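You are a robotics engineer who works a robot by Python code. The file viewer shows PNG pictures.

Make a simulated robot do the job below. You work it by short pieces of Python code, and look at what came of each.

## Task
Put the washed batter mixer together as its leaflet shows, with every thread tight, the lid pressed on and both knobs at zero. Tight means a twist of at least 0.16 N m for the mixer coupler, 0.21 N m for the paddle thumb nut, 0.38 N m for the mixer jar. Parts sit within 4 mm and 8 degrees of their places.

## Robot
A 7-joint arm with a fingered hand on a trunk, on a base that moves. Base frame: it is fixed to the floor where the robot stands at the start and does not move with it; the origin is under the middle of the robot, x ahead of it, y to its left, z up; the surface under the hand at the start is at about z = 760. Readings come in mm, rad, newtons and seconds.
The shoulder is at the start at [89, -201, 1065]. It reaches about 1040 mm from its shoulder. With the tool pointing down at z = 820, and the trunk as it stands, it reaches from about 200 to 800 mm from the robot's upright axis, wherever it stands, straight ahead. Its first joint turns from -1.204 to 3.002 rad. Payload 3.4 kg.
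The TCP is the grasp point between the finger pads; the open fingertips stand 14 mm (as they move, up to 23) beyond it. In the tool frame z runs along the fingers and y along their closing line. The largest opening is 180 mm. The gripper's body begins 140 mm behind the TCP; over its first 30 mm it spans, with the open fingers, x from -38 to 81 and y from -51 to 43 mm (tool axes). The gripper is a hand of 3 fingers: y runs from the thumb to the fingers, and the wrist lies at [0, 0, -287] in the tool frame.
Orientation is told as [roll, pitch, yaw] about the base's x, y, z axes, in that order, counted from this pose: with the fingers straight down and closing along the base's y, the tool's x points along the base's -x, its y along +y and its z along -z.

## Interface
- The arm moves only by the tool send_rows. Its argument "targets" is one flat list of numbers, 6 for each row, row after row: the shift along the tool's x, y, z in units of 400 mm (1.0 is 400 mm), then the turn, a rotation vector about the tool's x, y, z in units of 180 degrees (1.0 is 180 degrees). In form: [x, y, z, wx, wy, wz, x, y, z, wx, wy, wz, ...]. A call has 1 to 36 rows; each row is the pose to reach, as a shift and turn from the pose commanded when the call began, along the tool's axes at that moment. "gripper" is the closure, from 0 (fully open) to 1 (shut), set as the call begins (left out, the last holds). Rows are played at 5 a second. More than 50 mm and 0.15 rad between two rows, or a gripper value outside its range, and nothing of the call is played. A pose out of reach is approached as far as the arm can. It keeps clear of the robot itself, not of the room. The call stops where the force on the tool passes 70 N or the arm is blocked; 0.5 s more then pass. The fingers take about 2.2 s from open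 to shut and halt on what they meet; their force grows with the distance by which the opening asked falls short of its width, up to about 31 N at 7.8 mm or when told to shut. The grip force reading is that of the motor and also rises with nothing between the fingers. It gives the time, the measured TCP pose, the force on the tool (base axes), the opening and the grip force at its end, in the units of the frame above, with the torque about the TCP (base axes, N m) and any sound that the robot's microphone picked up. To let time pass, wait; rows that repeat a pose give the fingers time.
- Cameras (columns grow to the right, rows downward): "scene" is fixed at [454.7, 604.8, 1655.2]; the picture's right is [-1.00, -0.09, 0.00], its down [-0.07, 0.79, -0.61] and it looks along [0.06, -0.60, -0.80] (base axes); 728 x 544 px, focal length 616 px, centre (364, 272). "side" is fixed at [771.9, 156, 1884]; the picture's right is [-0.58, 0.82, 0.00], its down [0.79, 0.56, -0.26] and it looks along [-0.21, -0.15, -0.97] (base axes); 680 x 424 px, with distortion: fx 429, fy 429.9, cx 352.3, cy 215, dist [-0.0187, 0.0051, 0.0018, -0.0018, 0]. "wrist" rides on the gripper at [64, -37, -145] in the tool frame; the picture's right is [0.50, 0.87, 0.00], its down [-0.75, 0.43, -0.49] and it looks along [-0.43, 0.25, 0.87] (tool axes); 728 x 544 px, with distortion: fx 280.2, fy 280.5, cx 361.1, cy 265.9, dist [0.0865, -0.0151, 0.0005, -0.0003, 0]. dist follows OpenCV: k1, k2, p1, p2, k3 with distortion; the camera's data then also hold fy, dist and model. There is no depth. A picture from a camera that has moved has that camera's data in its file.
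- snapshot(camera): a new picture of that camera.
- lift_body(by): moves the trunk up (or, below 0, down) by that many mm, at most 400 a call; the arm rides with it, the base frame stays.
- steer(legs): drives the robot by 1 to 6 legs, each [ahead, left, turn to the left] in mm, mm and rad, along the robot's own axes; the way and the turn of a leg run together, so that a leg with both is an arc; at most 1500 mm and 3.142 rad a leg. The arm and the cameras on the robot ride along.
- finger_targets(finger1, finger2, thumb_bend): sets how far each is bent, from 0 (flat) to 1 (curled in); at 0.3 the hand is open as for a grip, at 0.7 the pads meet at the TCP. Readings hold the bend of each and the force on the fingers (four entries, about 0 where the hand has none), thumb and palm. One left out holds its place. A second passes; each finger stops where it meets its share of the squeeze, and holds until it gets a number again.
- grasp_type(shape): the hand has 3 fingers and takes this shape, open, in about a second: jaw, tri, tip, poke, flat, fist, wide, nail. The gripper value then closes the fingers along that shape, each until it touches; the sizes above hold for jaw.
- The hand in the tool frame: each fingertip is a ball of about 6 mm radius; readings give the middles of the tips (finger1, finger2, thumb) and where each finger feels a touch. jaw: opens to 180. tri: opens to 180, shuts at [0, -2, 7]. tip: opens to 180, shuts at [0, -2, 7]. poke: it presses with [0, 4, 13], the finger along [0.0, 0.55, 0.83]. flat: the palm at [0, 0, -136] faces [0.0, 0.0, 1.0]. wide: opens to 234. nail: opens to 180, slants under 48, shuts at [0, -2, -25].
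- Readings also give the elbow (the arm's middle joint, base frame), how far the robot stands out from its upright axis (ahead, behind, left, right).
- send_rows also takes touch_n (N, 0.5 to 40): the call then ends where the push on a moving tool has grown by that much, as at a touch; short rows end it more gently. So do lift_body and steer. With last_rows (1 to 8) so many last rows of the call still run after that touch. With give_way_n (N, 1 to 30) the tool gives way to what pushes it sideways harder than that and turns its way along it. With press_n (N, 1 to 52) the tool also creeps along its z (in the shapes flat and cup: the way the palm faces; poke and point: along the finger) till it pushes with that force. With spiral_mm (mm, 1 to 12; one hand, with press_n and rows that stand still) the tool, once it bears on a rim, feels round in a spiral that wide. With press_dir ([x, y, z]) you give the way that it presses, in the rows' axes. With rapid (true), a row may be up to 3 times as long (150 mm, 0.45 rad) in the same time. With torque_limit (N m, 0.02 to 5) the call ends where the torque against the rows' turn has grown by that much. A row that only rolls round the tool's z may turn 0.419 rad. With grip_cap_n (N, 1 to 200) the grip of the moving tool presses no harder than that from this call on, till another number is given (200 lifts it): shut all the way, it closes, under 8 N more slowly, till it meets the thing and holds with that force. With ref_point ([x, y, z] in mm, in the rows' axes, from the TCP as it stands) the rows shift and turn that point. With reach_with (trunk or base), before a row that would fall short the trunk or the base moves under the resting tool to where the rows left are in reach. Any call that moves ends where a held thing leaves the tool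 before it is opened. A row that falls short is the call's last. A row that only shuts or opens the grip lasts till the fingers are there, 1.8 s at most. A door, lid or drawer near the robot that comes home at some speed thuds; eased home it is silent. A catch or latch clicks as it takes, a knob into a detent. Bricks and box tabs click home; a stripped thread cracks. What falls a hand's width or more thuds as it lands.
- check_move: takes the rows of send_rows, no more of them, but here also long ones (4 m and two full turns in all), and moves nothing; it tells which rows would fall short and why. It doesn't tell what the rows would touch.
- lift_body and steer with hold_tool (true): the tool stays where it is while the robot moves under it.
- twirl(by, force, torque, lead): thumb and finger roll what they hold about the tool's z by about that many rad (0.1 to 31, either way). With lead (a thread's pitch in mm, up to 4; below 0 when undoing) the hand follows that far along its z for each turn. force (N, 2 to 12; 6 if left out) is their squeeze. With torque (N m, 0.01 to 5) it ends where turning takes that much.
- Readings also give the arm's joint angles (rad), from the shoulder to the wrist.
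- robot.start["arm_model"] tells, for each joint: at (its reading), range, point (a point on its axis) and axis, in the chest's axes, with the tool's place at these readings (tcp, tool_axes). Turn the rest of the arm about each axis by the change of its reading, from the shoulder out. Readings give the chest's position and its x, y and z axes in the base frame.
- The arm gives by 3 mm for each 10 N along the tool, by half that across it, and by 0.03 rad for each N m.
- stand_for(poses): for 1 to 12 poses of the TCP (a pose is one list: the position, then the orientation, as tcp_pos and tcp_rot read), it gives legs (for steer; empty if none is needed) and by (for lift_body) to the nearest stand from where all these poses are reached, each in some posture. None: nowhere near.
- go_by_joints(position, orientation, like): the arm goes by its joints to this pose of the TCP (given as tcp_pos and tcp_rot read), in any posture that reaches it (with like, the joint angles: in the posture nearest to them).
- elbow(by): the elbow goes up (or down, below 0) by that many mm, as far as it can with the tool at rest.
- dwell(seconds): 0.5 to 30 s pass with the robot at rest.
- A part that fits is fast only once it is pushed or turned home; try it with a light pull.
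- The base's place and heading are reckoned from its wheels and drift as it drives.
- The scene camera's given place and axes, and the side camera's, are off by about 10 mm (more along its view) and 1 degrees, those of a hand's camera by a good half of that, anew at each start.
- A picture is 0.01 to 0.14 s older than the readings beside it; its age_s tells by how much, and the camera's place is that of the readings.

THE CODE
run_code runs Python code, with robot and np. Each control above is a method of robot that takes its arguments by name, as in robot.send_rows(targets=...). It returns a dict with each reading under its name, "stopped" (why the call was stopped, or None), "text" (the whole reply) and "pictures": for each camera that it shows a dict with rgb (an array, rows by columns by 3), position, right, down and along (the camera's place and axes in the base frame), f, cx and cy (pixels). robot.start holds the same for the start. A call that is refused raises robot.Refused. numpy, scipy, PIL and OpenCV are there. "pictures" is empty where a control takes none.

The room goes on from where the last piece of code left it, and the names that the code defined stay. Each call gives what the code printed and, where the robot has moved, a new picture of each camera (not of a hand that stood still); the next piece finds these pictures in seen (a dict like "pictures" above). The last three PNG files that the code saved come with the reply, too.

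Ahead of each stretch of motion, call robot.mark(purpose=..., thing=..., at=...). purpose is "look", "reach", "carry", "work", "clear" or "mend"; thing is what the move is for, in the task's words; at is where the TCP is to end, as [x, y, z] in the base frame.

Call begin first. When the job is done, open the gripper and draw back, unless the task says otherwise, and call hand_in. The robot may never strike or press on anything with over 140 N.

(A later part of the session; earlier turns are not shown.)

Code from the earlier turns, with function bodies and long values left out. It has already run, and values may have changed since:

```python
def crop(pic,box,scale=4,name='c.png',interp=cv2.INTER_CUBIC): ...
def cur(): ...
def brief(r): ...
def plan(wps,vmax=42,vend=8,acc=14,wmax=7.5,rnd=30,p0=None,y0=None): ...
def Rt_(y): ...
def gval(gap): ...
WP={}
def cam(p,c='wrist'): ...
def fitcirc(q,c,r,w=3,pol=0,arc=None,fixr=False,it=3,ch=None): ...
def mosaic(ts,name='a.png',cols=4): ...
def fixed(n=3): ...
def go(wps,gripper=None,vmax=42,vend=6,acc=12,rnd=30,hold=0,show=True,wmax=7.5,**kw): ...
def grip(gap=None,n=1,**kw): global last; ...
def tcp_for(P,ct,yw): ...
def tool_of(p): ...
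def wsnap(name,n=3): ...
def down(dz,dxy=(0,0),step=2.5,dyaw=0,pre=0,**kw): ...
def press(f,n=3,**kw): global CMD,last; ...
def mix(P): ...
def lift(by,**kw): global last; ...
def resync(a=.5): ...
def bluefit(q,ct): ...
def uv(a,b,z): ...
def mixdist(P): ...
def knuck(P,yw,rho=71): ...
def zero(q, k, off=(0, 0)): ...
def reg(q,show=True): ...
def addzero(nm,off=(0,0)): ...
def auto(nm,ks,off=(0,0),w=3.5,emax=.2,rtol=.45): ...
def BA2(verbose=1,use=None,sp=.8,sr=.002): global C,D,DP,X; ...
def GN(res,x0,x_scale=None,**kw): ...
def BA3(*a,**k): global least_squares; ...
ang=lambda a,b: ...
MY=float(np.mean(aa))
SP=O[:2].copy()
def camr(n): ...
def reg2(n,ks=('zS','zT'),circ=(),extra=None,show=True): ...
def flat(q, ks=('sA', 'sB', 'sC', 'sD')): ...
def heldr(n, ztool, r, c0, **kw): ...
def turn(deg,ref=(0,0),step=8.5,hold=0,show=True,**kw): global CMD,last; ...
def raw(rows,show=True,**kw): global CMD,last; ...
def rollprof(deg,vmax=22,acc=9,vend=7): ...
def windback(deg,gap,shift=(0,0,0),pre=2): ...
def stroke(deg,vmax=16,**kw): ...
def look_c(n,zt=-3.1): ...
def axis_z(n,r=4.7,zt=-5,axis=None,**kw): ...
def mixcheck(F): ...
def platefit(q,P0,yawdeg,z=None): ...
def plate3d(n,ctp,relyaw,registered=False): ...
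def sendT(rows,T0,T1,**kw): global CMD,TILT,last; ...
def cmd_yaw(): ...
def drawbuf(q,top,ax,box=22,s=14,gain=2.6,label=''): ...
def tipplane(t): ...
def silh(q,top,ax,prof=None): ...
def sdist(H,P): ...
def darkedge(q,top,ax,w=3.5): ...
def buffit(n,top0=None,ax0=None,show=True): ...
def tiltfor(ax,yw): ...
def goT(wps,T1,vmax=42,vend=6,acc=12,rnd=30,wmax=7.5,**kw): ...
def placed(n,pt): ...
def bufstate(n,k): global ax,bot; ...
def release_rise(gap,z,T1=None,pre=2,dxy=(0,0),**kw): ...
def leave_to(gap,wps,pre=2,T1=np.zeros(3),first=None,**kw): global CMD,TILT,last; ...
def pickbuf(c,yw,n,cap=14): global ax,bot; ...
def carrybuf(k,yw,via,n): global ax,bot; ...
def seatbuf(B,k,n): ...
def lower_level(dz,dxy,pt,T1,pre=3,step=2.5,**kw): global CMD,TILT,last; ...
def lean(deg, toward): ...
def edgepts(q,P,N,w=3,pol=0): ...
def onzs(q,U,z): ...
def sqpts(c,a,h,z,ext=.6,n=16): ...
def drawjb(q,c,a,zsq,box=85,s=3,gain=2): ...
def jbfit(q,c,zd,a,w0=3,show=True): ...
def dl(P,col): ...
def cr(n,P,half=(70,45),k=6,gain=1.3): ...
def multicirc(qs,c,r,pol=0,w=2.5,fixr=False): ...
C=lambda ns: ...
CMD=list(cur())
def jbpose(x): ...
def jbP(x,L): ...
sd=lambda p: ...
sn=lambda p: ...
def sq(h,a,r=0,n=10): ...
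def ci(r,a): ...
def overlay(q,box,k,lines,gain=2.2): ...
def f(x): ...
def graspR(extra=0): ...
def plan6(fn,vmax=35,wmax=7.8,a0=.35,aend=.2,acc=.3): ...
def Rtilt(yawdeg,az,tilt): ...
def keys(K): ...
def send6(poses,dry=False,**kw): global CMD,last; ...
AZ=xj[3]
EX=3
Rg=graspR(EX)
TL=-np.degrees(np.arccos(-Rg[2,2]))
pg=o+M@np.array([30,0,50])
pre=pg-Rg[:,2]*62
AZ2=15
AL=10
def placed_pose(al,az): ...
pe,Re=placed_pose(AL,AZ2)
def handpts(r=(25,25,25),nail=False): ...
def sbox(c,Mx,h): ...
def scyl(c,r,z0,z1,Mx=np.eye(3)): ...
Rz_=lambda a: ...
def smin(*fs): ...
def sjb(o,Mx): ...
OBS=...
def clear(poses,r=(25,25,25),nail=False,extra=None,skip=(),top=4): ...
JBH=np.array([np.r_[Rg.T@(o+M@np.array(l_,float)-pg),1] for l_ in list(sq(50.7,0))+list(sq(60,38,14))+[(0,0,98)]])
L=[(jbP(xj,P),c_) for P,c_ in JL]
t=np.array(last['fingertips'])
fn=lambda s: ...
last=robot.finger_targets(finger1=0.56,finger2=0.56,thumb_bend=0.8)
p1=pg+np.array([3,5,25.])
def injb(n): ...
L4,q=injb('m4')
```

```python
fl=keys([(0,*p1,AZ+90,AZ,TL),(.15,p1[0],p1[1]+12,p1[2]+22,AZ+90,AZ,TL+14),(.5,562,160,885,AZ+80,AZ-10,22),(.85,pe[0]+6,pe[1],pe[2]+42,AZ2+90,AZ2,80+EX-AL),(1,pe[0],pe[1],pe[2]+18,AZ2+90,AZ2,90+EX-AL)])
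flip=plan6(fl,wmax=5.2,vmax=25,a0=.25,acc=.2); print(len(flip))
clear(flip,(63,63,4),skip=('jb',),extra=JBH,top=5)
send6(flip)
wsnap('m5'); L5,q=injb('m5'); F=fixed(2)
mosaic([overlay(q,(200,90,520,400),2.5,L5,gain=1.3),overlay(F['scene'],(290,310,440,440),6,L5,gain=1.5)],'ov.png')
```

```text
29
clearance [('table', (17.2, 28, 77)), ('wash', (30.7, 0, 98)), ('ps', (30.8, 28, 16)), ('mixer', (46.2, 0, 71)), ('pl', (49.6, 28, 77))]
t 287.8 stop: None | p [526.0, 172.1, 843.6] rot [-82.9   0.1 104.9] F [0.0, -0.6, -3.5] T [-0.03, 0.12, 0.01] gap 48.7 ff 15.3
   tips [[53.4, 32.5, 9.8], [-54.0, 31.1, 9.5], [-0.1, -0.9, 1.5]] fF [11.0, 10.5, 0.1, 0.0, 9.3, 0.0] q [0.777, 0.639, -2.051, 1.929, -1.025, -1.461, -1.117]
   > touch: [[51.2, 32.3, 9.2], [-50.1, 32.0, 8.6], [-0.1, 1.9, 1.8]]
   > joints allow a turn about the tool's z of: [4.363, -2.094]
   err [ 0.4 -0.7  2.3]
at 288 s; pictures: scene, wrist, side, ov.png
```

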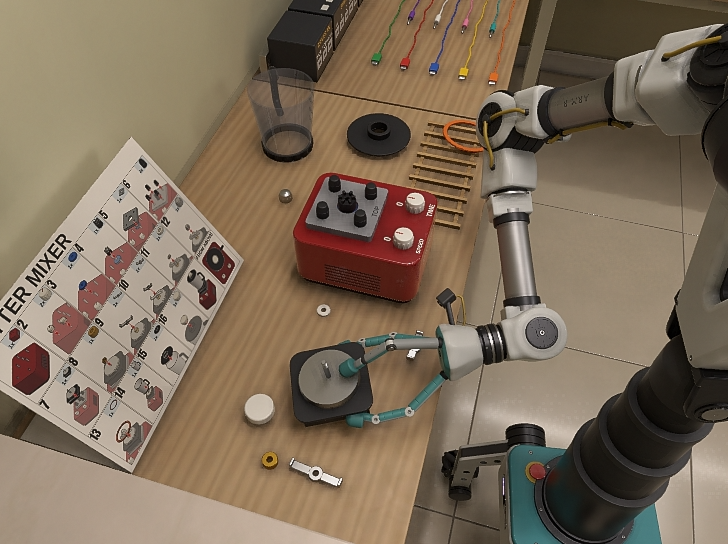

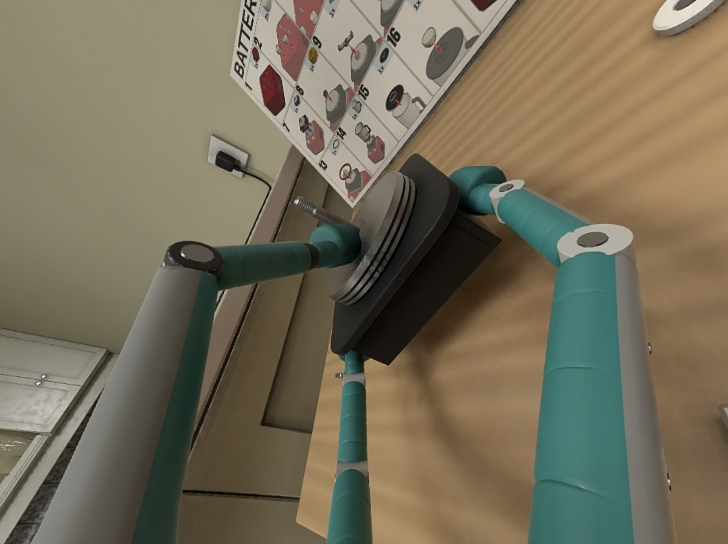

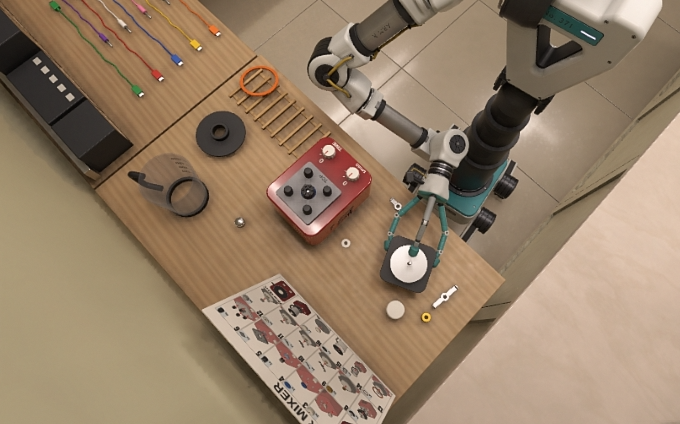

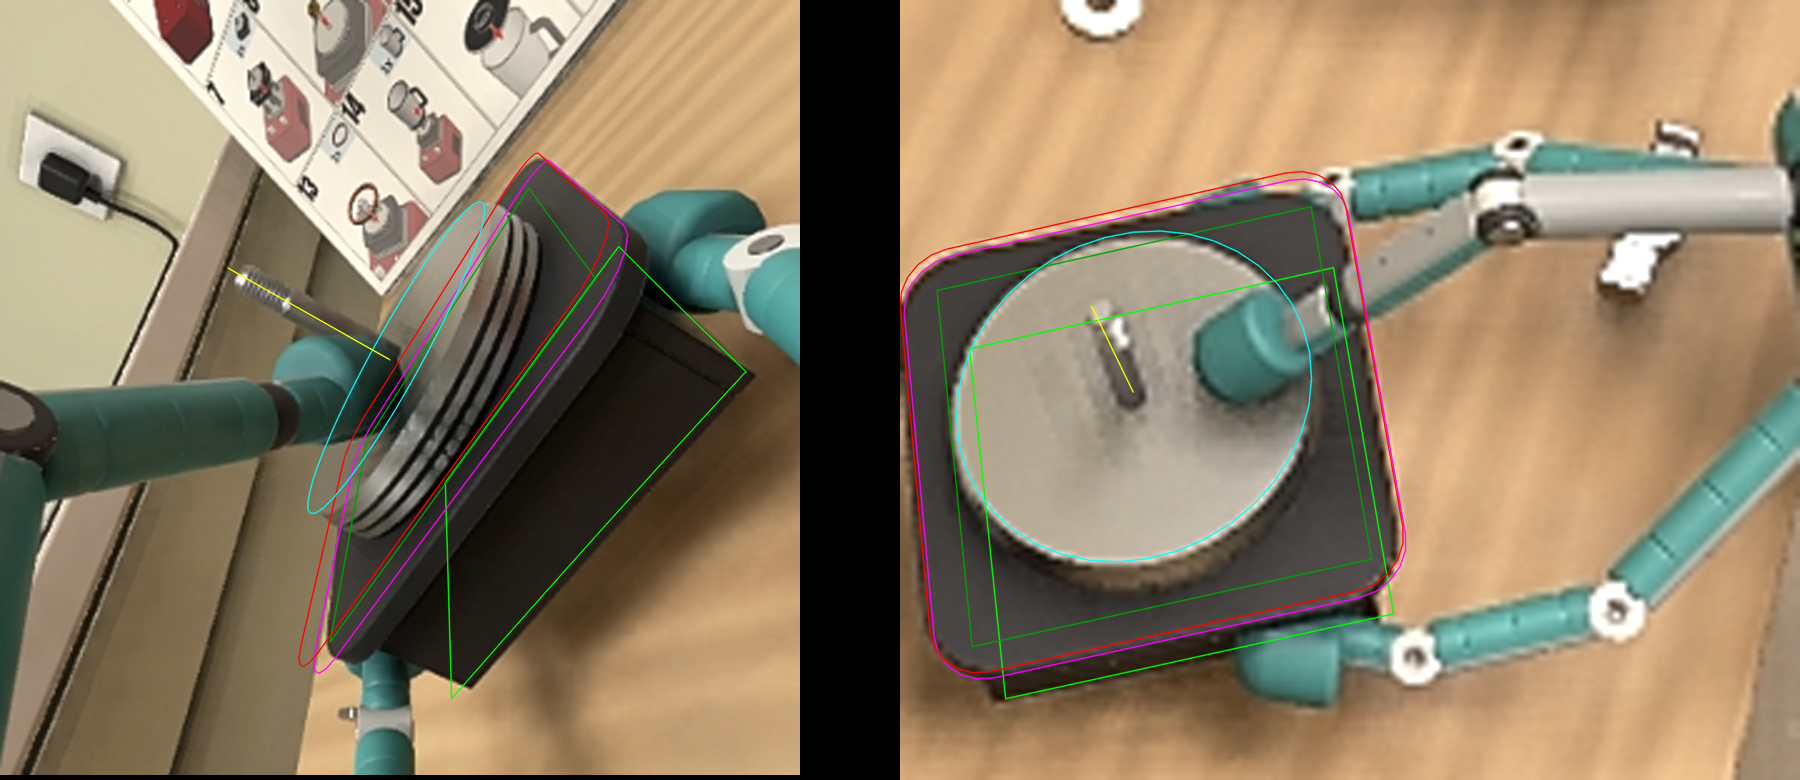

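```python
p0_=CMD[0].copy(); poses=[(p0_-[0,0,3.0*i],Rtilt(AZ2+90,AZ2,90+EX-AL+min(2,i*.7))) for i in range(1,10)]
clear(poses[:8],(63,63,4),skip=('jb',),top=3)
send6(poses,touch_n=3.5)
wsnap('m6'); L5,q=injb('m6'); F=fixed(2)
mosaic([overlay(q,(200,90,520,400),2.5,L5,gain=1.3),overlay(F['scene'],(290,310,440,440),6,L5,gain=1.5)],'ov.png')
```

```text
clearance [('ps', (7.3, 7, 17)), ('table', (10.3, 7, 14)), ('mixer', (58.8, 1, 60))]
t 290.0 stop: None | p [525.9, 172.3, 816.2] rot [-85.2   0.3 105. ] F [-0.2, -0.5, -1.4] T [0.03, -0.01, -0.04] gap 48.2 ff 15.7
   tips [[53.4, 32.5, 9.8], [-53.7, 31.3, 9.3], [-0.1, -0.9, 1.5]] fF [10.7, 10.5, 0.0, 0.0, 10.3, 0.1] q [0.738, 0.607, -2.056, 1.813, -1.087, -1.461, -1.042]
   > touch: [[51.2, 33.4, 9.0], [-50.7, 31.1, 8.5], [0.4, 2.9, 1.7]]
   > joints allow a turn about the tool's z of: [4.189, -2.094]
   err [ 0.3 -0.5  1.9]
at 290 s; pictures: scene, wrist, side, ov.png
```

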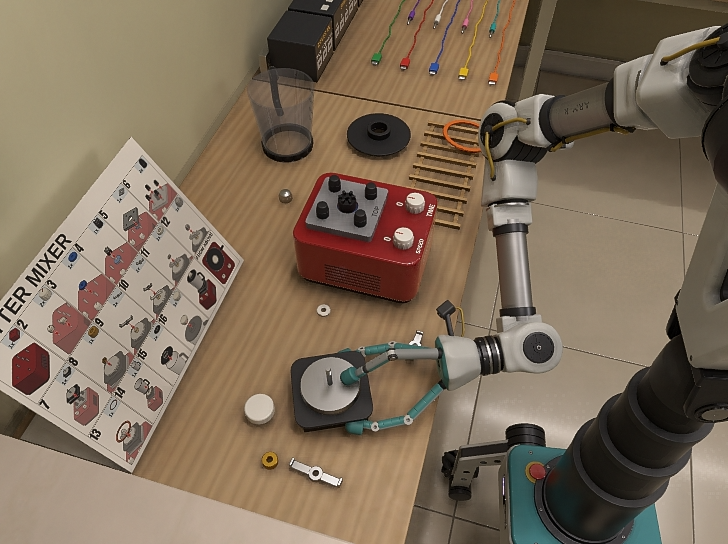

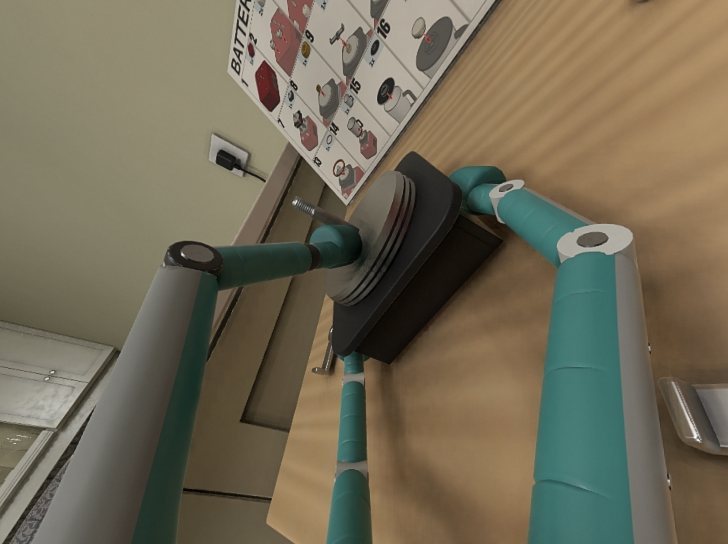

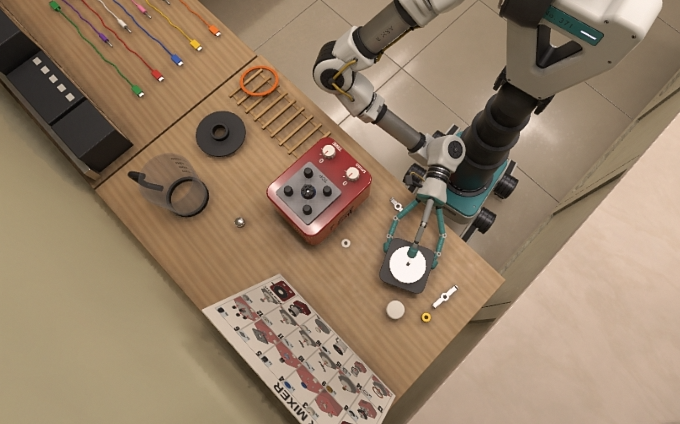

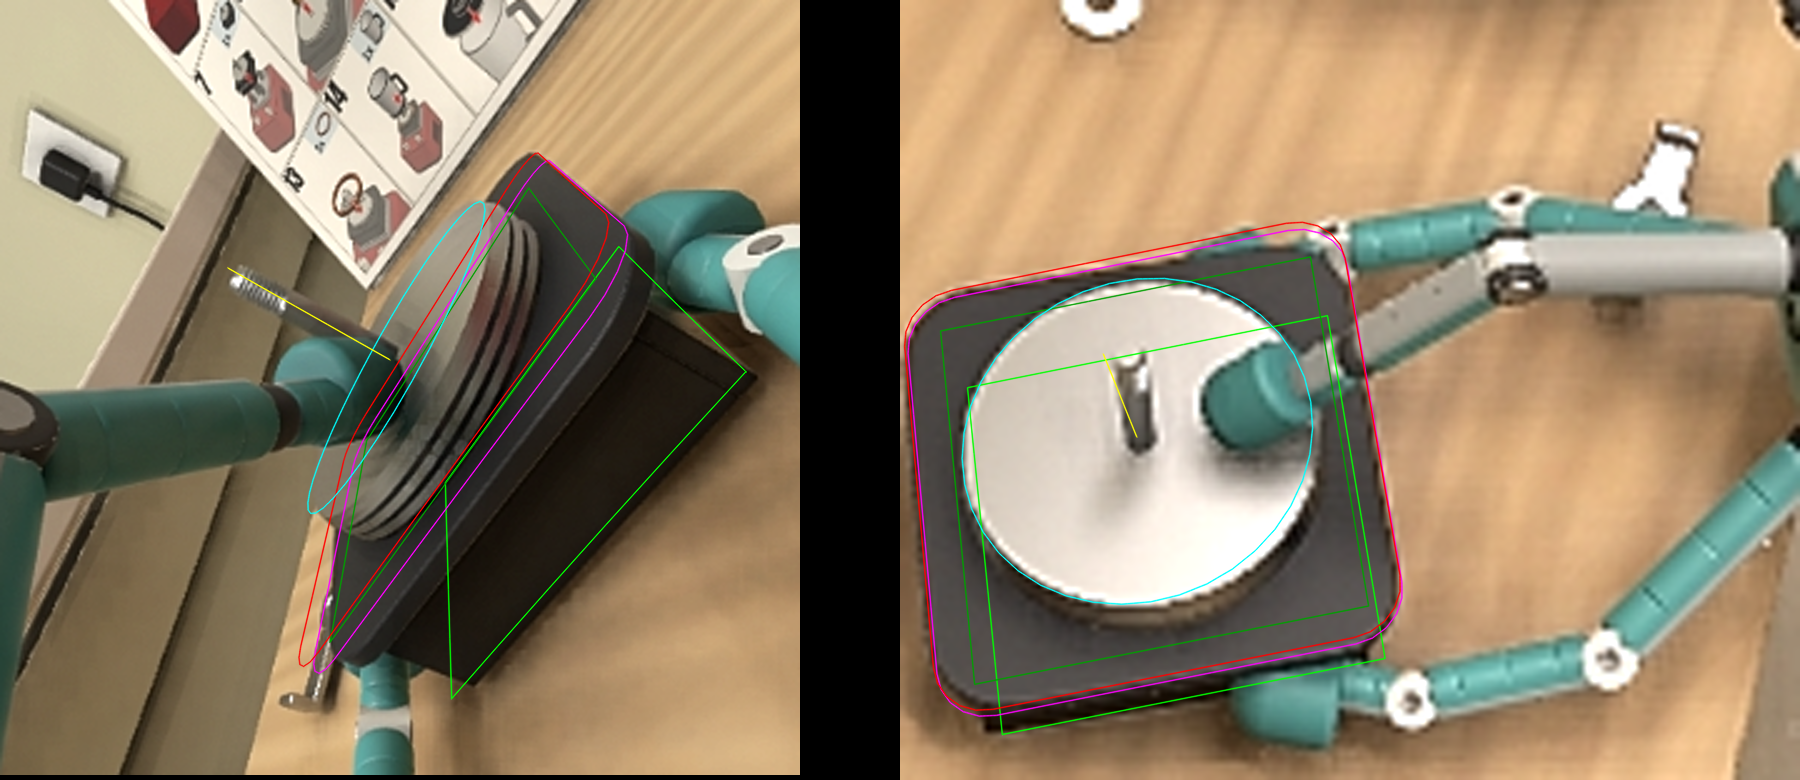

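```python
x,im=jbfit(F['side'],np.array([545,178.]),810,15,w0=5); x_,im=jbfit(F['scene'],np.array([545,178.]),810,15,w0=5)
cj=np.array([545.,179.]); 
for c_ in ('side','scene'):
    cc,r,E,e=fitcirc(F[c_],np.r_[cj,810.3],45.6,w=5,pol=1,fixr=True); print(c_,np.round(cc,1),e)
cj=cc[:2]
OBS['jb']=sjb(np.r_[cj,759.8],Rz_(15))
p0_=CMD[0].copy()
fn=keys([(0,*p0_,105,15,85),(.12,p0_[0]-2,p0_[1],p0_[2]+22,105,15,82),(.3,p0_[0]-6,p0_[1],872,102,15,66),(.7,cj[0]-3,cj[1],885,75,15,20),(1,*cj,848,50,15,0)])
poses=[(p0_+[0,0,1.5],CMD[1]),(p0_+[0,0,3],CMD[1]),(p0_+[0,0,4],CMD[1])]+plan6(fn,vmax=25,wmax=7)[1:]
send6(poses,dry=True); clear(poses[2:],(88,88,88),top=5); clear(poses[:2],(76,76,76),top=5)
```

```text
jar base [556.23 179.87 824.93  14.64] res 0.31 66 96
jar base [542.7  171.3  802.06  15.79] res 0.55 34 62
side [554.1 180.2 810.3] 0.5324321094767441
scene [554.7 179.5 810.3] 0.24126488621335085
21 every row is in reach
fingertips at the last pose, as now bent (base frame): [[496.0, 158.0, 840.0], [566.0, 241.0, 840.0], [556.0, 179.0, 847.0]]
clearance [('table', (2.3, 0, 4)), ('jb', (5.6, 1, 9)), ('ps', (6.7, 0, 17)), ('pl', (53.7, 0, 24)), ('mixer', (58.8, 0, 60))]
clearance [('jb', (4.3, 1, 9)), ('ps', (5.0, 0, 17)), ('table', (5.8, 0, 4)), ('mixer', (58.8, 0, 60)), ('pl', (62.4, 0, 24))]
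at 290 s; pictures: scene, wrist, side
```

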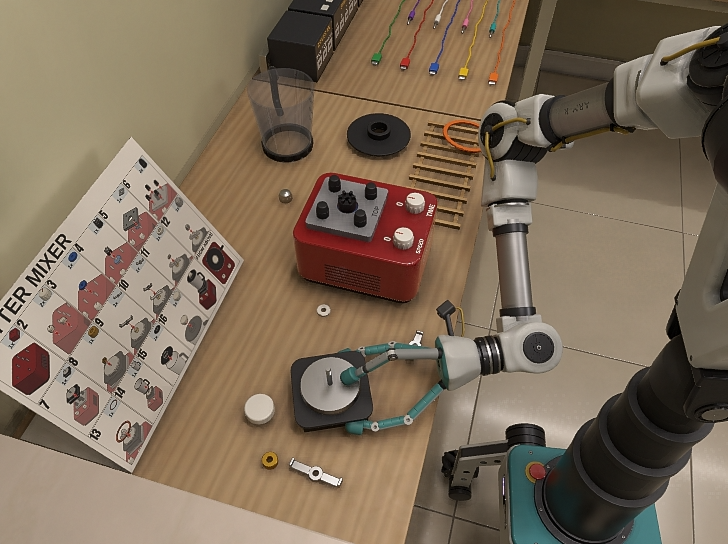

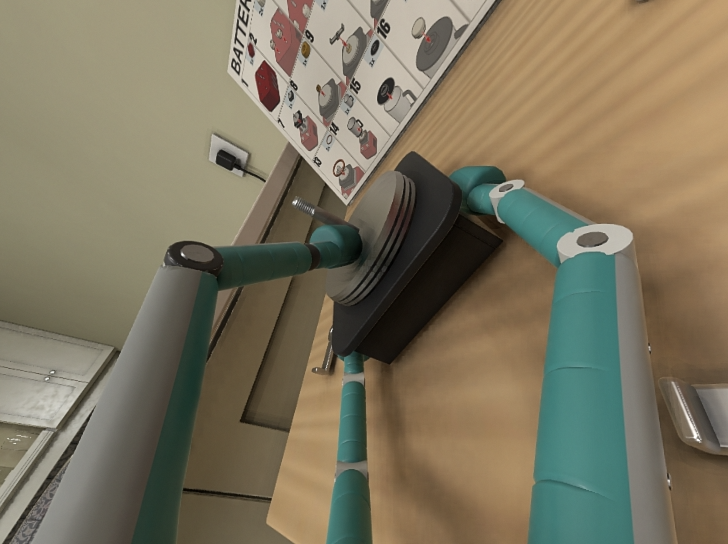

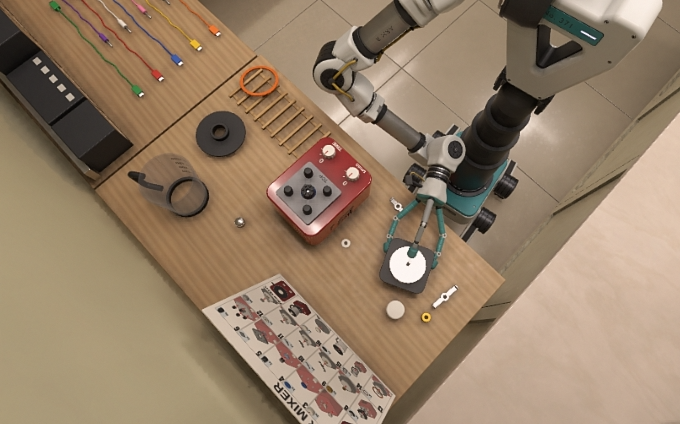

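```python
last=robot.finger_targets(finger1=0.355,finger2=0.355,thumb_bend=0.5); brief(last); print(last['bend'])
F=fixed(2)
for c_ in ('side','scene'):
    cc,r,E,e=fitcirc(F[c_],np.r_[cj,810.3],45.6,w=5,pol=1,fixr=True); print(c_,np.round(cc,1),e)
```

```text
t 291.2 stop: None | p [525.2, 171.9, 816.5] rot [-85.2   0.3 105. ] F [-0.2, -0.5, -0.2] T [0.0, -0.03, 0.0] gap 103.5 ff 0.0
   tips [[72.7, 42.0, 7.8], [-74.7, 42.4, 7.2], [0.2, -50.7, 7.4]] fF [0.0, 0.1, 0.0, 0.0, 0.0, 0.0] q [0.738, 0.607, -2.056, 1.81, -1.087, -1.461, -1.04]
   > mean force: [-0.09, 0.02, -0.5]
[0.35, 0.35, 0.5]
side [553.2 180.6 810.3] 0.6021745995390724
scene [553.7 180.1 810.3] 0.1500219651853527
at 291 s; pictures: scene, wrist, side
```

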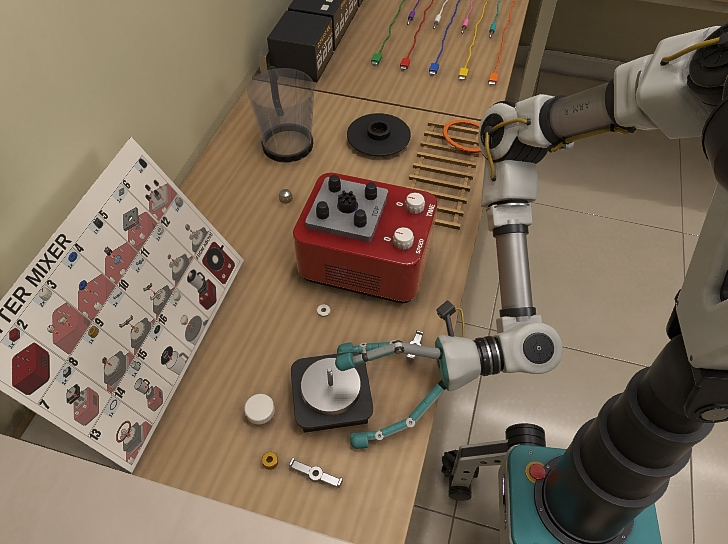

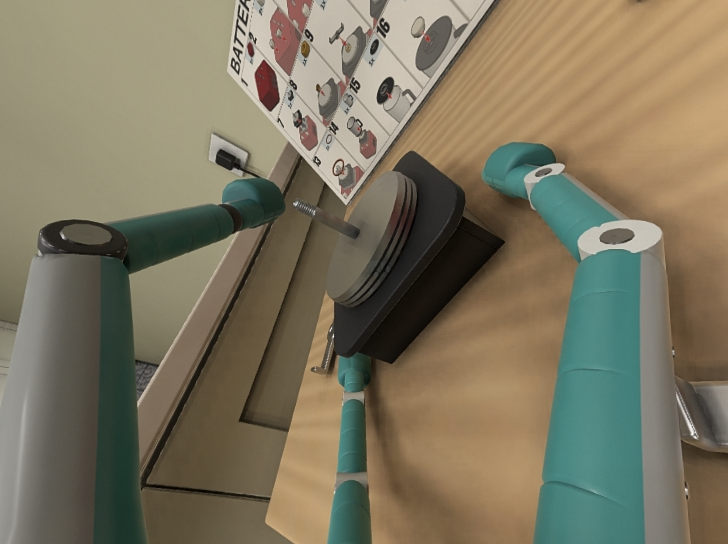

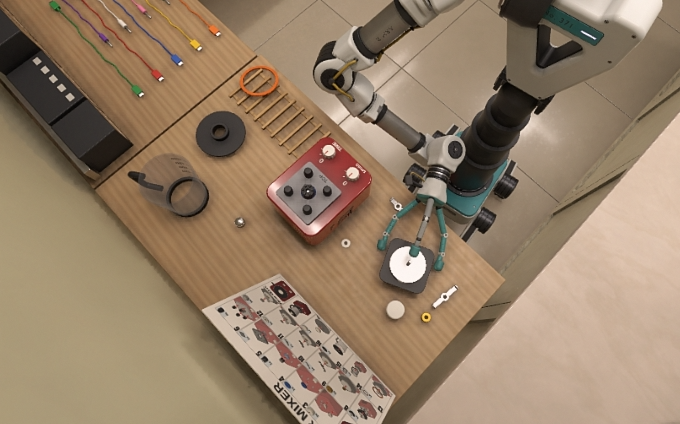

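```python
cj=np.array([553.5,180.3]); OBS['jb']=sjb(np.r_[cj,759.8],Rz_(14.6))
p0_=CMD[0].copy()
fn=keys([(0,*p0_,105,15,85),(.12,p0_[0]-2,p0_[1]+.5,p0_[2]+26,105,15,82),(.3,p0_[0]-4,p0_[1]+1,878,102,15,66),(.7,cj[0]-4,cj[1],892,72,15,18),(1,*cj,845,45,15,0)])
poses=plan6(fn,vmax=25,wmax=7)
clear(poses,(85,85,51),top=5)
send6(poses)
TILT=np.zeros(3)
q=cam(wsnap('jbh2')); x,im=jbfit(q,cj,810,14.6); mosaic([im],'a.png')
```

```text
clearance [('jb', (4.1, 1, 9)), ('table', (8.5, 0, 4)), ('ps', (12.3, 0, 17)), ('pl', (56.1, 0, 24)), ('mixer', (59.2, 0, 60))]
t 295.4 stop: None | p [555.3, 179.7, 845.6] rot [-0.3 -0.1 45. ] F [-0.2, -0.5, -0.7] T [-0.01, 0.01, -0.01] gap 104.0 ff 0.2
   tips [[72.7, 42.0, 7.8], [-74.7, 42.4, 7.2], [0.2, -50.7, 7.4]] fF [0.0, 0.1, 0.1, 0.0, 0.1, 0.0] q [1.093, 0.417, -1.328, 1.937, 1.138, -1.752, -0.93]
   > joints allow a turn about the tool's z of: [4.014, -2.094]
   err [ 1.8 -0.6  0.6]
jar base [553.49 179.51 809.34  14.7 ] res 0.1 72 94
at 295 s; pictures: scene, wrist, side, a.png
```

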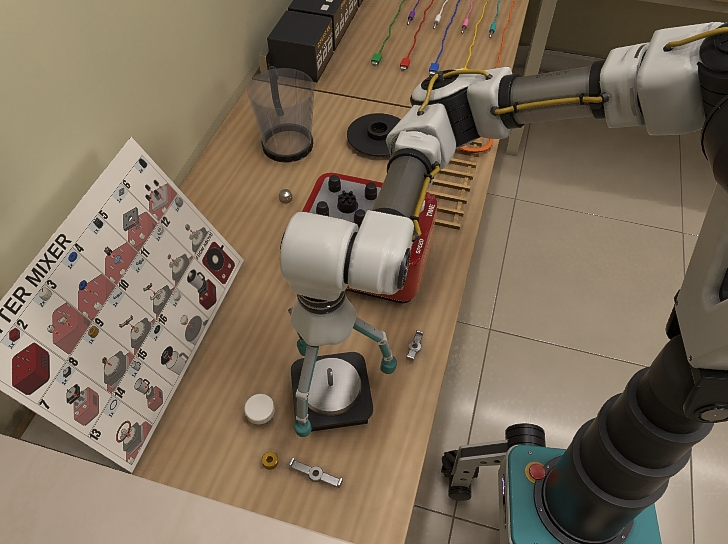

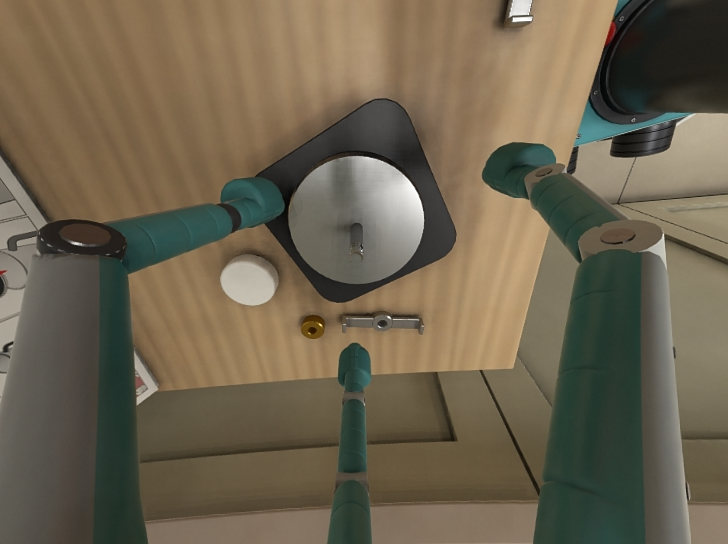

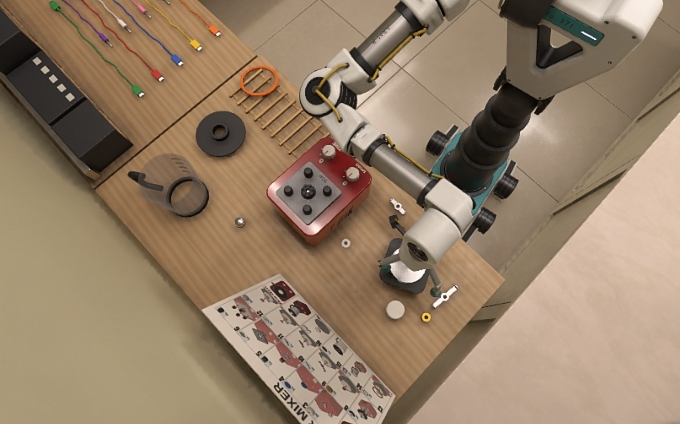

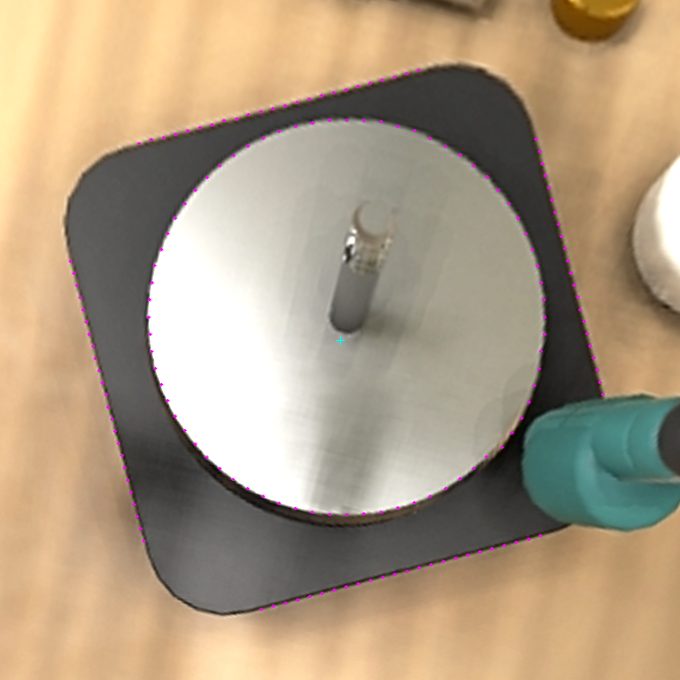

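```python
yw=45; err=cur()[0]-CMD[0]
tg=tcp_for(np.r_[x[:2]-0.4*err[:2],812.0],np.array([0,0.5]),yw)
go([(np.r_[tg[:2],832],yw),(tg,yw)],vmax=8,vend=3,acc=3,rnd=5,gripper=gval(106))
print(last['shape'],last['bend'])
t=np.array(last['fingertips']); rr=np.linalg.norm(t[:,:2],axis=1); assert np.ptp(rr)<4, rr
grip(None,n=5,grip_cap_n=200)
q=cam(wsnap('jbg2')); x,im=jbfit(q,x,809.8,14.7); p,R=q['tcp']; ctj=R.T@(x[:3]-p); print(ctj)
```

```text
t 297.1 stop: None | p [553.1, 178.3, 812.4] rot [-0.3 -0.1 45. ] F [0.6, 0.0, -0.5] T [0.0, 0.0, -0.02] gap 105.3 ff 0.2
   tips [[51.7, 30.1, 6.6], [-50.8, 30.3, 6.6], [-0.1, -59.0, 7.7]] fF [0.0, 0.0, 0.0, 0.0, 0.0, 0.0] q [1.051, 0.421, -1.365, 1.908, 1.082, -1.702, -0.953]
   > joints allow a turn about the tool's z of: [4.189, -2.094]
   err [-0.  -1.1  0.4]
tip [0.46, 0.47, 0.47]
t 299.1 stop: None | p [553.3, 178.2, 812.2] rot [ 0.  -0.1 45.1] F [0.3, 0.2, -0.4] T [0.08, 0.08, 0.0] gap 84.8 ff 30.7
   tips [[44.1, 26.0, 7.1], [-44.4, 25.7, 6.9], [0.0, -46.4, 5.8]] fF [30.2, 29.5, 0.0, 0.1, 30.6, 0.1] q [1.051, 0.421, -1.363, 1.908, 1.084, -1.7, -0.955]
   > mean force: [0.1, -0.05, 0.04]
   > touch: [[41.3, 24.3, 6.9], [-41.0, 24.7, 7.5], [0.1, -44.0, 6.5]]
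   > joints allow a turn about the tool's z of: [4.189, -2.094]
jar base [551.42 181.47 809.66  14.3 ] res 0.1 69 82
[-0.25501723  3.24746211  2.46951272]
at 299 s; pictures: scene, wrist, side
```

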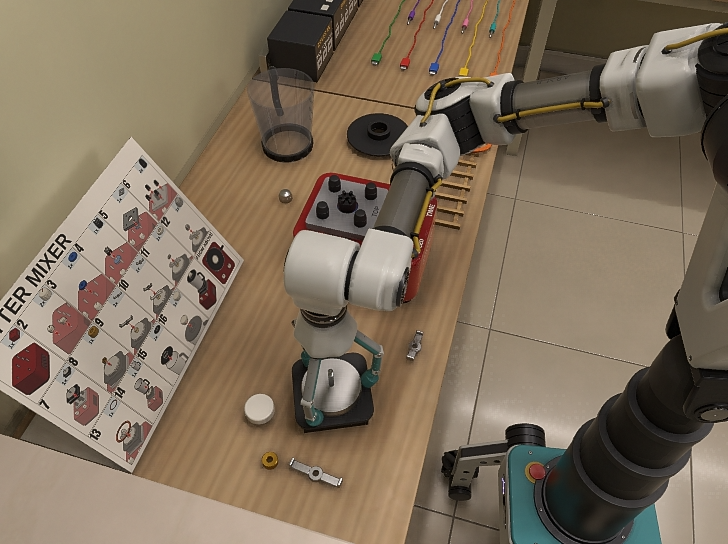

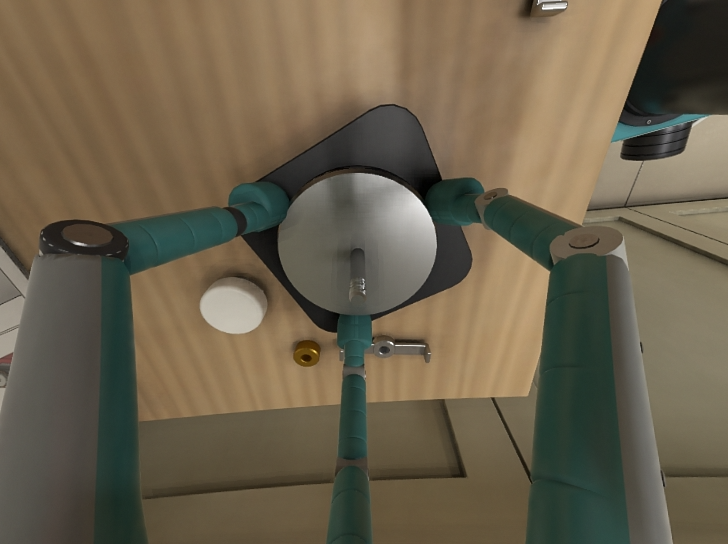

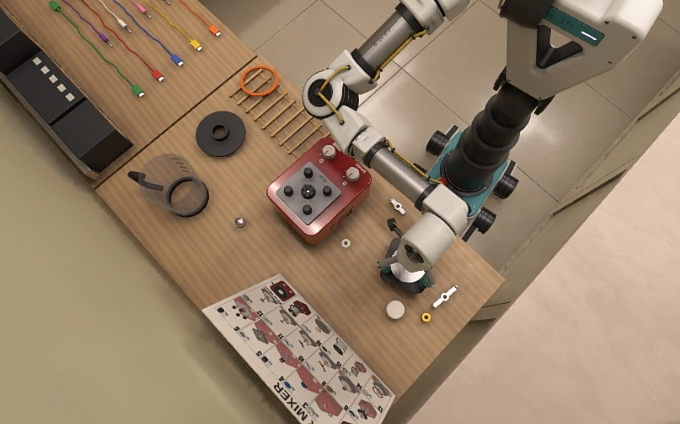

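```python
def P6(rows,T=None): return [(a_,Rt_(y_)) for a_,y_ in rows]
ywp=cmd_yaw()+(MY-x[3]); tg=tcp_for(np.r_[SP[:2],981],ctj,ywp); print(ywp,tg)
wps=[(np.r_[CMD[0][:2],870],yw),(np.array([556,70,998]),32),(np.r_[tg[:2],998],ywp),(tg,ywp)]
rows=plan(wps,vmax=32,acc=7,vend=3,rnd=22,wmax=6.5,p0=CMD[0],y0=cmd_yaw())
p,R=cur(); HJ=np.array([np.r_[R.T@(np.r_[x[:2],759.8]+Rz_(x[3])@l_-p),0] for l_ in np.r_[sq(50.7,0),sq(60,34,14),[(a,b,0) for a in (-50,-33,0,33,50) for b in (-50,-33,0,33,50)]]])
clear(P6(rows)[2:],(50,50,50),extra=HJ,skip=('jb',))
robot.mark(purpose='mend',thing='jar base',at=[float(tg[0]),float(tg[1]),952])
send6(P6(rows))
wsnap('jbs2'); q=cam(WP['jbs2']); p,R=q['tcp']
x,im=jbfit(q,p+R@ctj,(p+R@ctj)[2],MY); print('in tool',R.T@(x[:3]-p))
q2=reg2('jbs2',circ=('kS','kT'))
x2,im=jbfit(q2,x,x[2],x[3]); print('off',x2[:2]-SP[:2],x2[3]-MY)
F=fixed(3); mixcheck(F)
for c_ in ('side','scene'):
    cc,r,E,e=fitcirc(F[c_],x2[:3],45.6,w=3,pol=1,fixr=True); print(c_,np.round(cc[:2]-SP[:2],1),e)
```

```text
20.752672277109554 [ 564.37125261 -117.76532413  981.        ]
clearance [('mixer', (5.6, 15, 133)), ('table', (39.7, 0, 65)), ('cap', (46.3, 0, 137)), ('pl', (49.1, 0, 65))]
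t 303.9 stop: None | p [565.7, -119.5, 984.1] rot [-0.5 -0.1 21. ] F [-0.8, 1.3, -3.3] T [-0.02, 0.01, 0.0] gap 84.8 ff 31.0
   tips [[44.5, 27.0, 7.7], [-43.0, 27.4, 6.4], [0.2, -45.9, 5.9]] fF [32.2, 31.1, 0.1, 0.1, 27.1, 0.0] q [1.424, 1.098, -1.307, 2.098, 1.545, -1.709, -0.946]
   > touch: [[41.2, 26.5, 7.5], [-40.9, 26.1, 7.4], [-0.7, -42.8, 5.4]]
   > joints allow a turn about the tool's z of: [3.84, -1.92]
   err [ 1.3 -1.7  3.1]
jar base [ 564.77 -114.95  980.82   -9.83] res 0.19 68 82
in tool [-0.3163893   4.09291739  2.73099529]
reg ['zT', 'kS', 'kT'] [ 0.03 -0.17  0.16] [-0.02  0.01 -0.05] res 0.18
jar base [ 564.83 -115.23  980.95   -9.88] res 0.19 68 82
off [ 1.36927589 -0.5900432 ] 0.05893340222245591
scene [('kS', array([-0.2, -1. ]), 0.12), ('kT', array([-0.1, -0.9]), 0.19), ('zS', array([ 0. , -0.4]), 0.87), ('zT', array([-0.4, -0.4]), 0.81)]
side [('kS', array([-1.1, -1.1]), 0.3), ('kT', array([-1.8, -0.3]), 0.23), ('zS', array([-0.9, -0.8]), 0.82), ('zT', array([-0.5, -2.4]), 0.34)]
side [-0. -2.] 0.2784592988075758
scene [ 1.3 -2.6] 0.3278227660317299
at 304 s; pictures: scene, wrist, side
```

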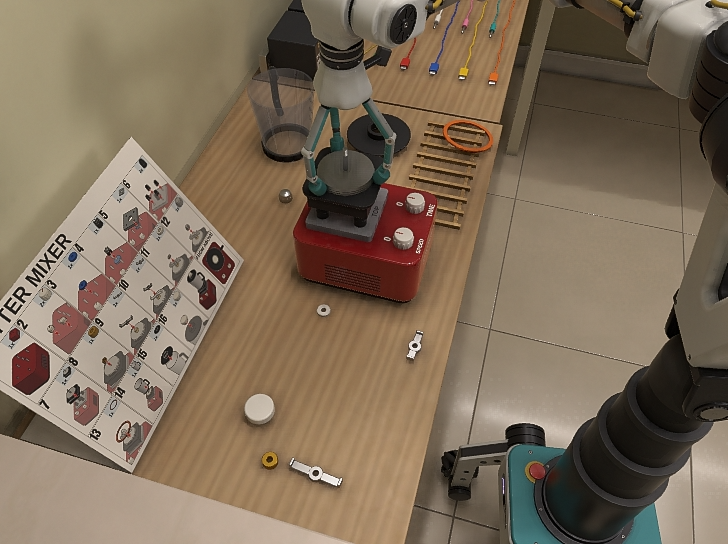

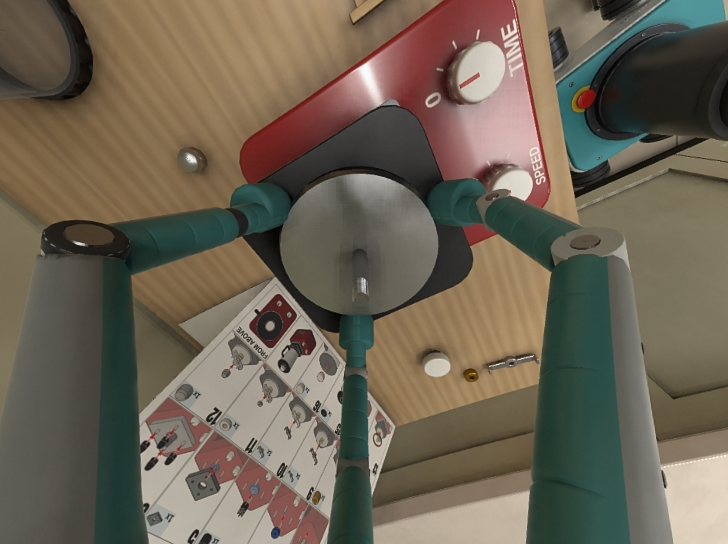

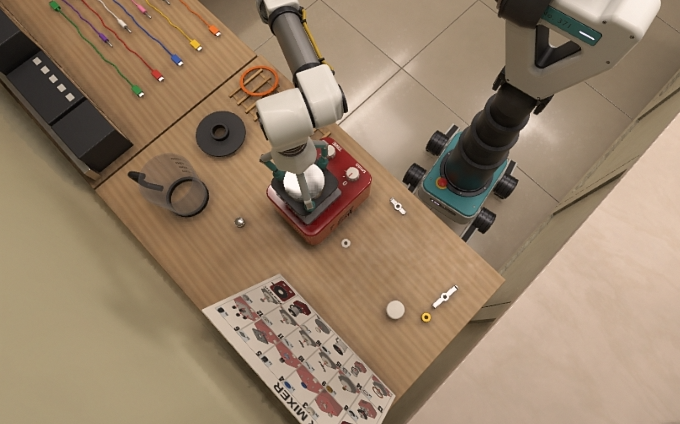

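```python
r=down(38,dxy=(-1.2,0.9),step=3,pre=2,touch_n=7)
wsnap('jbd2'); q=cam(WP['jbd2']); p,R=q['tcp']
q2=reg2('jbd2',circ=('kS','kT'))
x2,im=jbfit(q2,p+R@ctj,(p+R@ctj)[2],MY); print('off',x2[:2]-SP[:2],x2[3]-MY)
F1=fixed(3); crop(F1['scene'],(290,140,440,260),8,'a.png')
```

```text
t 307.2 stop: stopped in row 13: the force on the tool changed by as much as was asked; the commanded pose now lies on the row's line, as far along as the tool got | p [564.3, -117.8, 951.0] rot [ 0.1  0.1 20.8] F [1.0, -1.3, -0.6] T [0.07, 0.03, -0.02] gap 84.8 ff 31.0
   tips [[43.5, 27.8, 7.2], [-43.0, 27.4, 6.4], [0.2, -45.9, 5.9]] fF [32.1, 30.8, 0.0, 0.0, 26.0, 0.0] q [1.367, 1.098, -1.326, 2.098, 1.492, -1.656, -0.949]
   > touch: [[41.1, 26.0, 6.6], [-40.6, 26.5, 6.9], [0.6, -42.8, 6.1]]
   > joints allow a turn about the tool's z of: [3.84, -1.92]
   > stopped in row 13: the force on the tool changed by as much as was asked; the commanded pose now lies on the row's line, as far along as the tool got
   err [ 1.1 -0.9  8. ]
reg ['zT', 'kT'] [ 0.54 -0.57 -0.27] [-0.05 -0.04 -0.01] res 0.13
jar base [ 563.49 -112.75  950.11   -9.76] res 0.0 68 82
off [0.03164276 1.88711714] 0.1847195600556013
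at 307 s; pictures: scene, wrist, side, a.png
```

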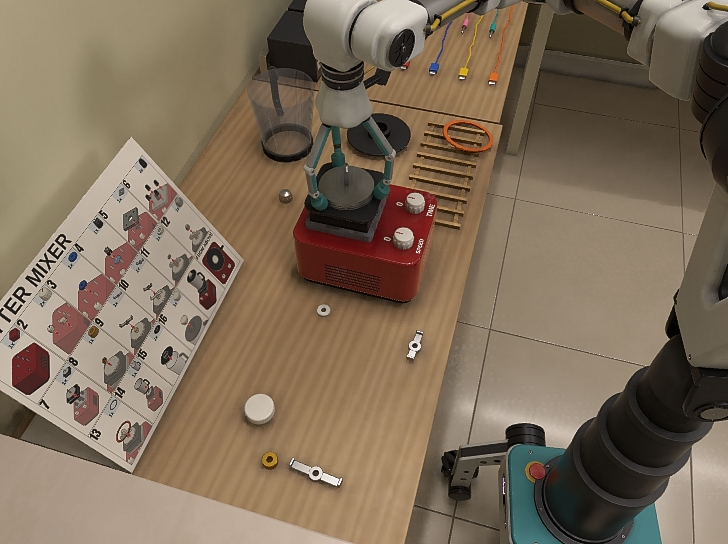

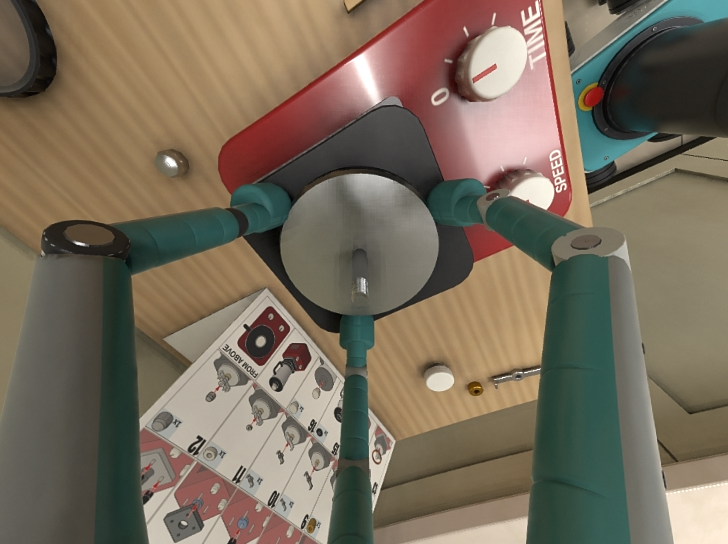

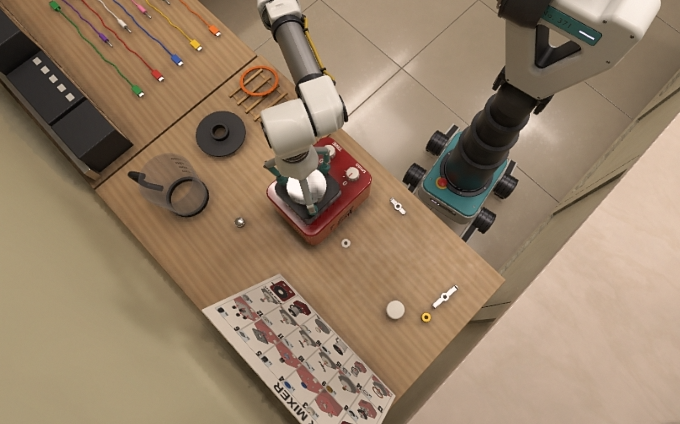

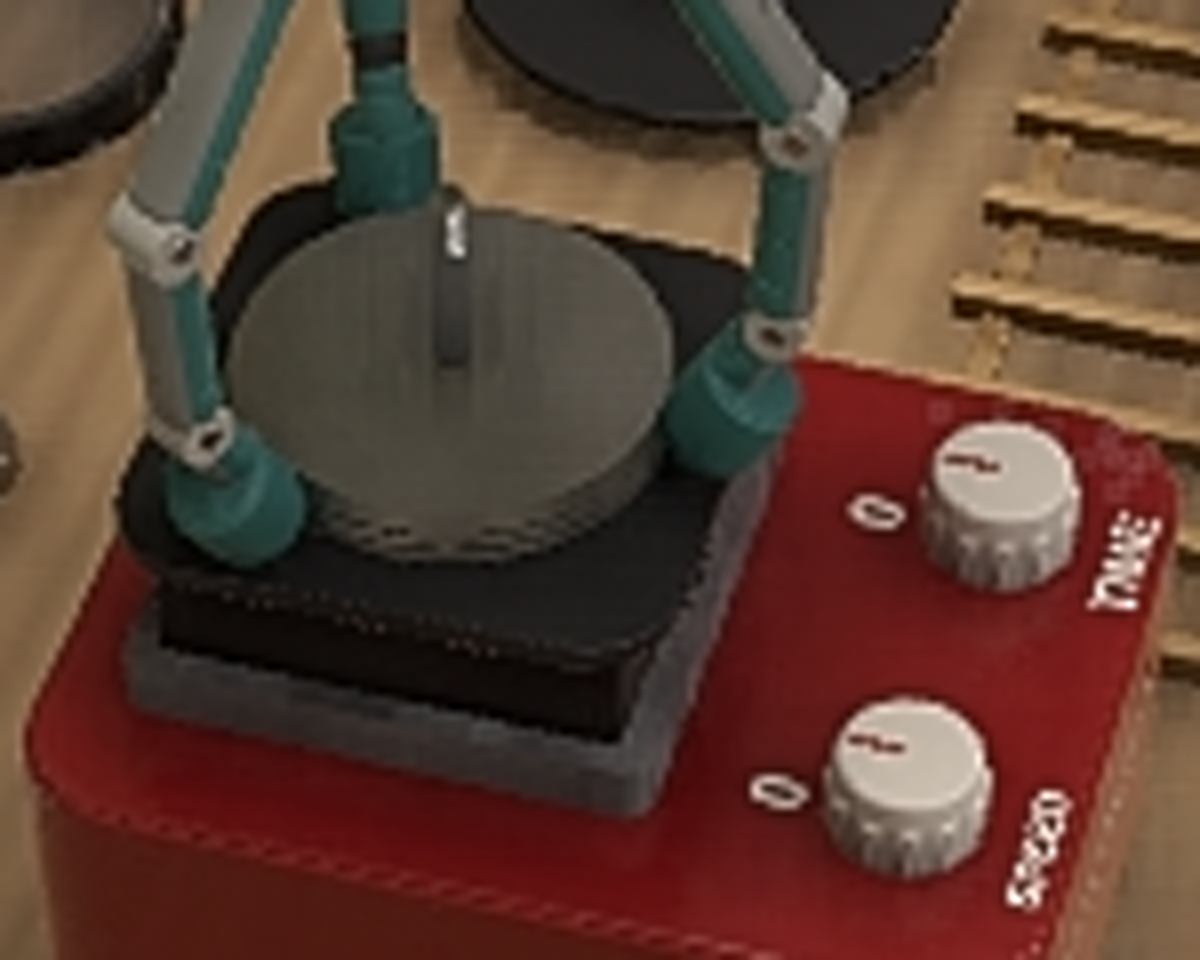

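```python
robot.mark(purpose='clear',thing='jar base',at=[564.3,-117.8,1034])
p=CMD[0].copy(); y=cmd_yaw()
rows=[(p+[0,0,.5],y)]*2+plan([(np.r_[p[:2],1034],y)],vmax=24,vend=12,acc=10,rnd=5,p0=p,y0=y)
send6(P6(rows),gripper=float(gval(106)))
wsnap('jbr2'); q2=reg2('jbr2',circ=('kS','kT'))
x2,im=jbfit(q2,SP,949.5,MY); print('off',x2[:2]-SP[:2],x2[3]-MY)
OBS['jb']=sjb(np.r_[x2[:2],899],Rz_(MY))
crop(q2,(300,170,410,280),9,'a.png')
```

```text
t 309.0 stop: None | p [564.9, -114.9, 1036.3] rot [-0.2 -0.1 20.9] F [0.7, 0.1, 0.2] T [0.0, 0.0, 0.0] gap 106.4 ff 0.0
   tips [[51.6, 29.6, 6.9], [-51.8, 29.4, 6.6], [0.0, -60.0, 7.3]] fF [0.0, 0.0, 0.0, 0.0, 0.0, 0.0] q [1.485, 1.08, -1.232, 2.086, 1.632, -1.808, -0.93]
   > joints allow a turn about the tool's z of: [3.84, -1.92]
   err [0.6 2.9 2.3]
reg ['zT', 'kT'] [ 0.43  0.28 -0.12] [ 0.02 -0.04 -0.01] res 0.11
jar base [ 562.96 -112.89  950.05   -9.8 ] res 0.1 72 91
off [-0.49526828  1.75223723] 0.14706960777815326
at 309 s; pictures: scene, wrist, side, a.png
```

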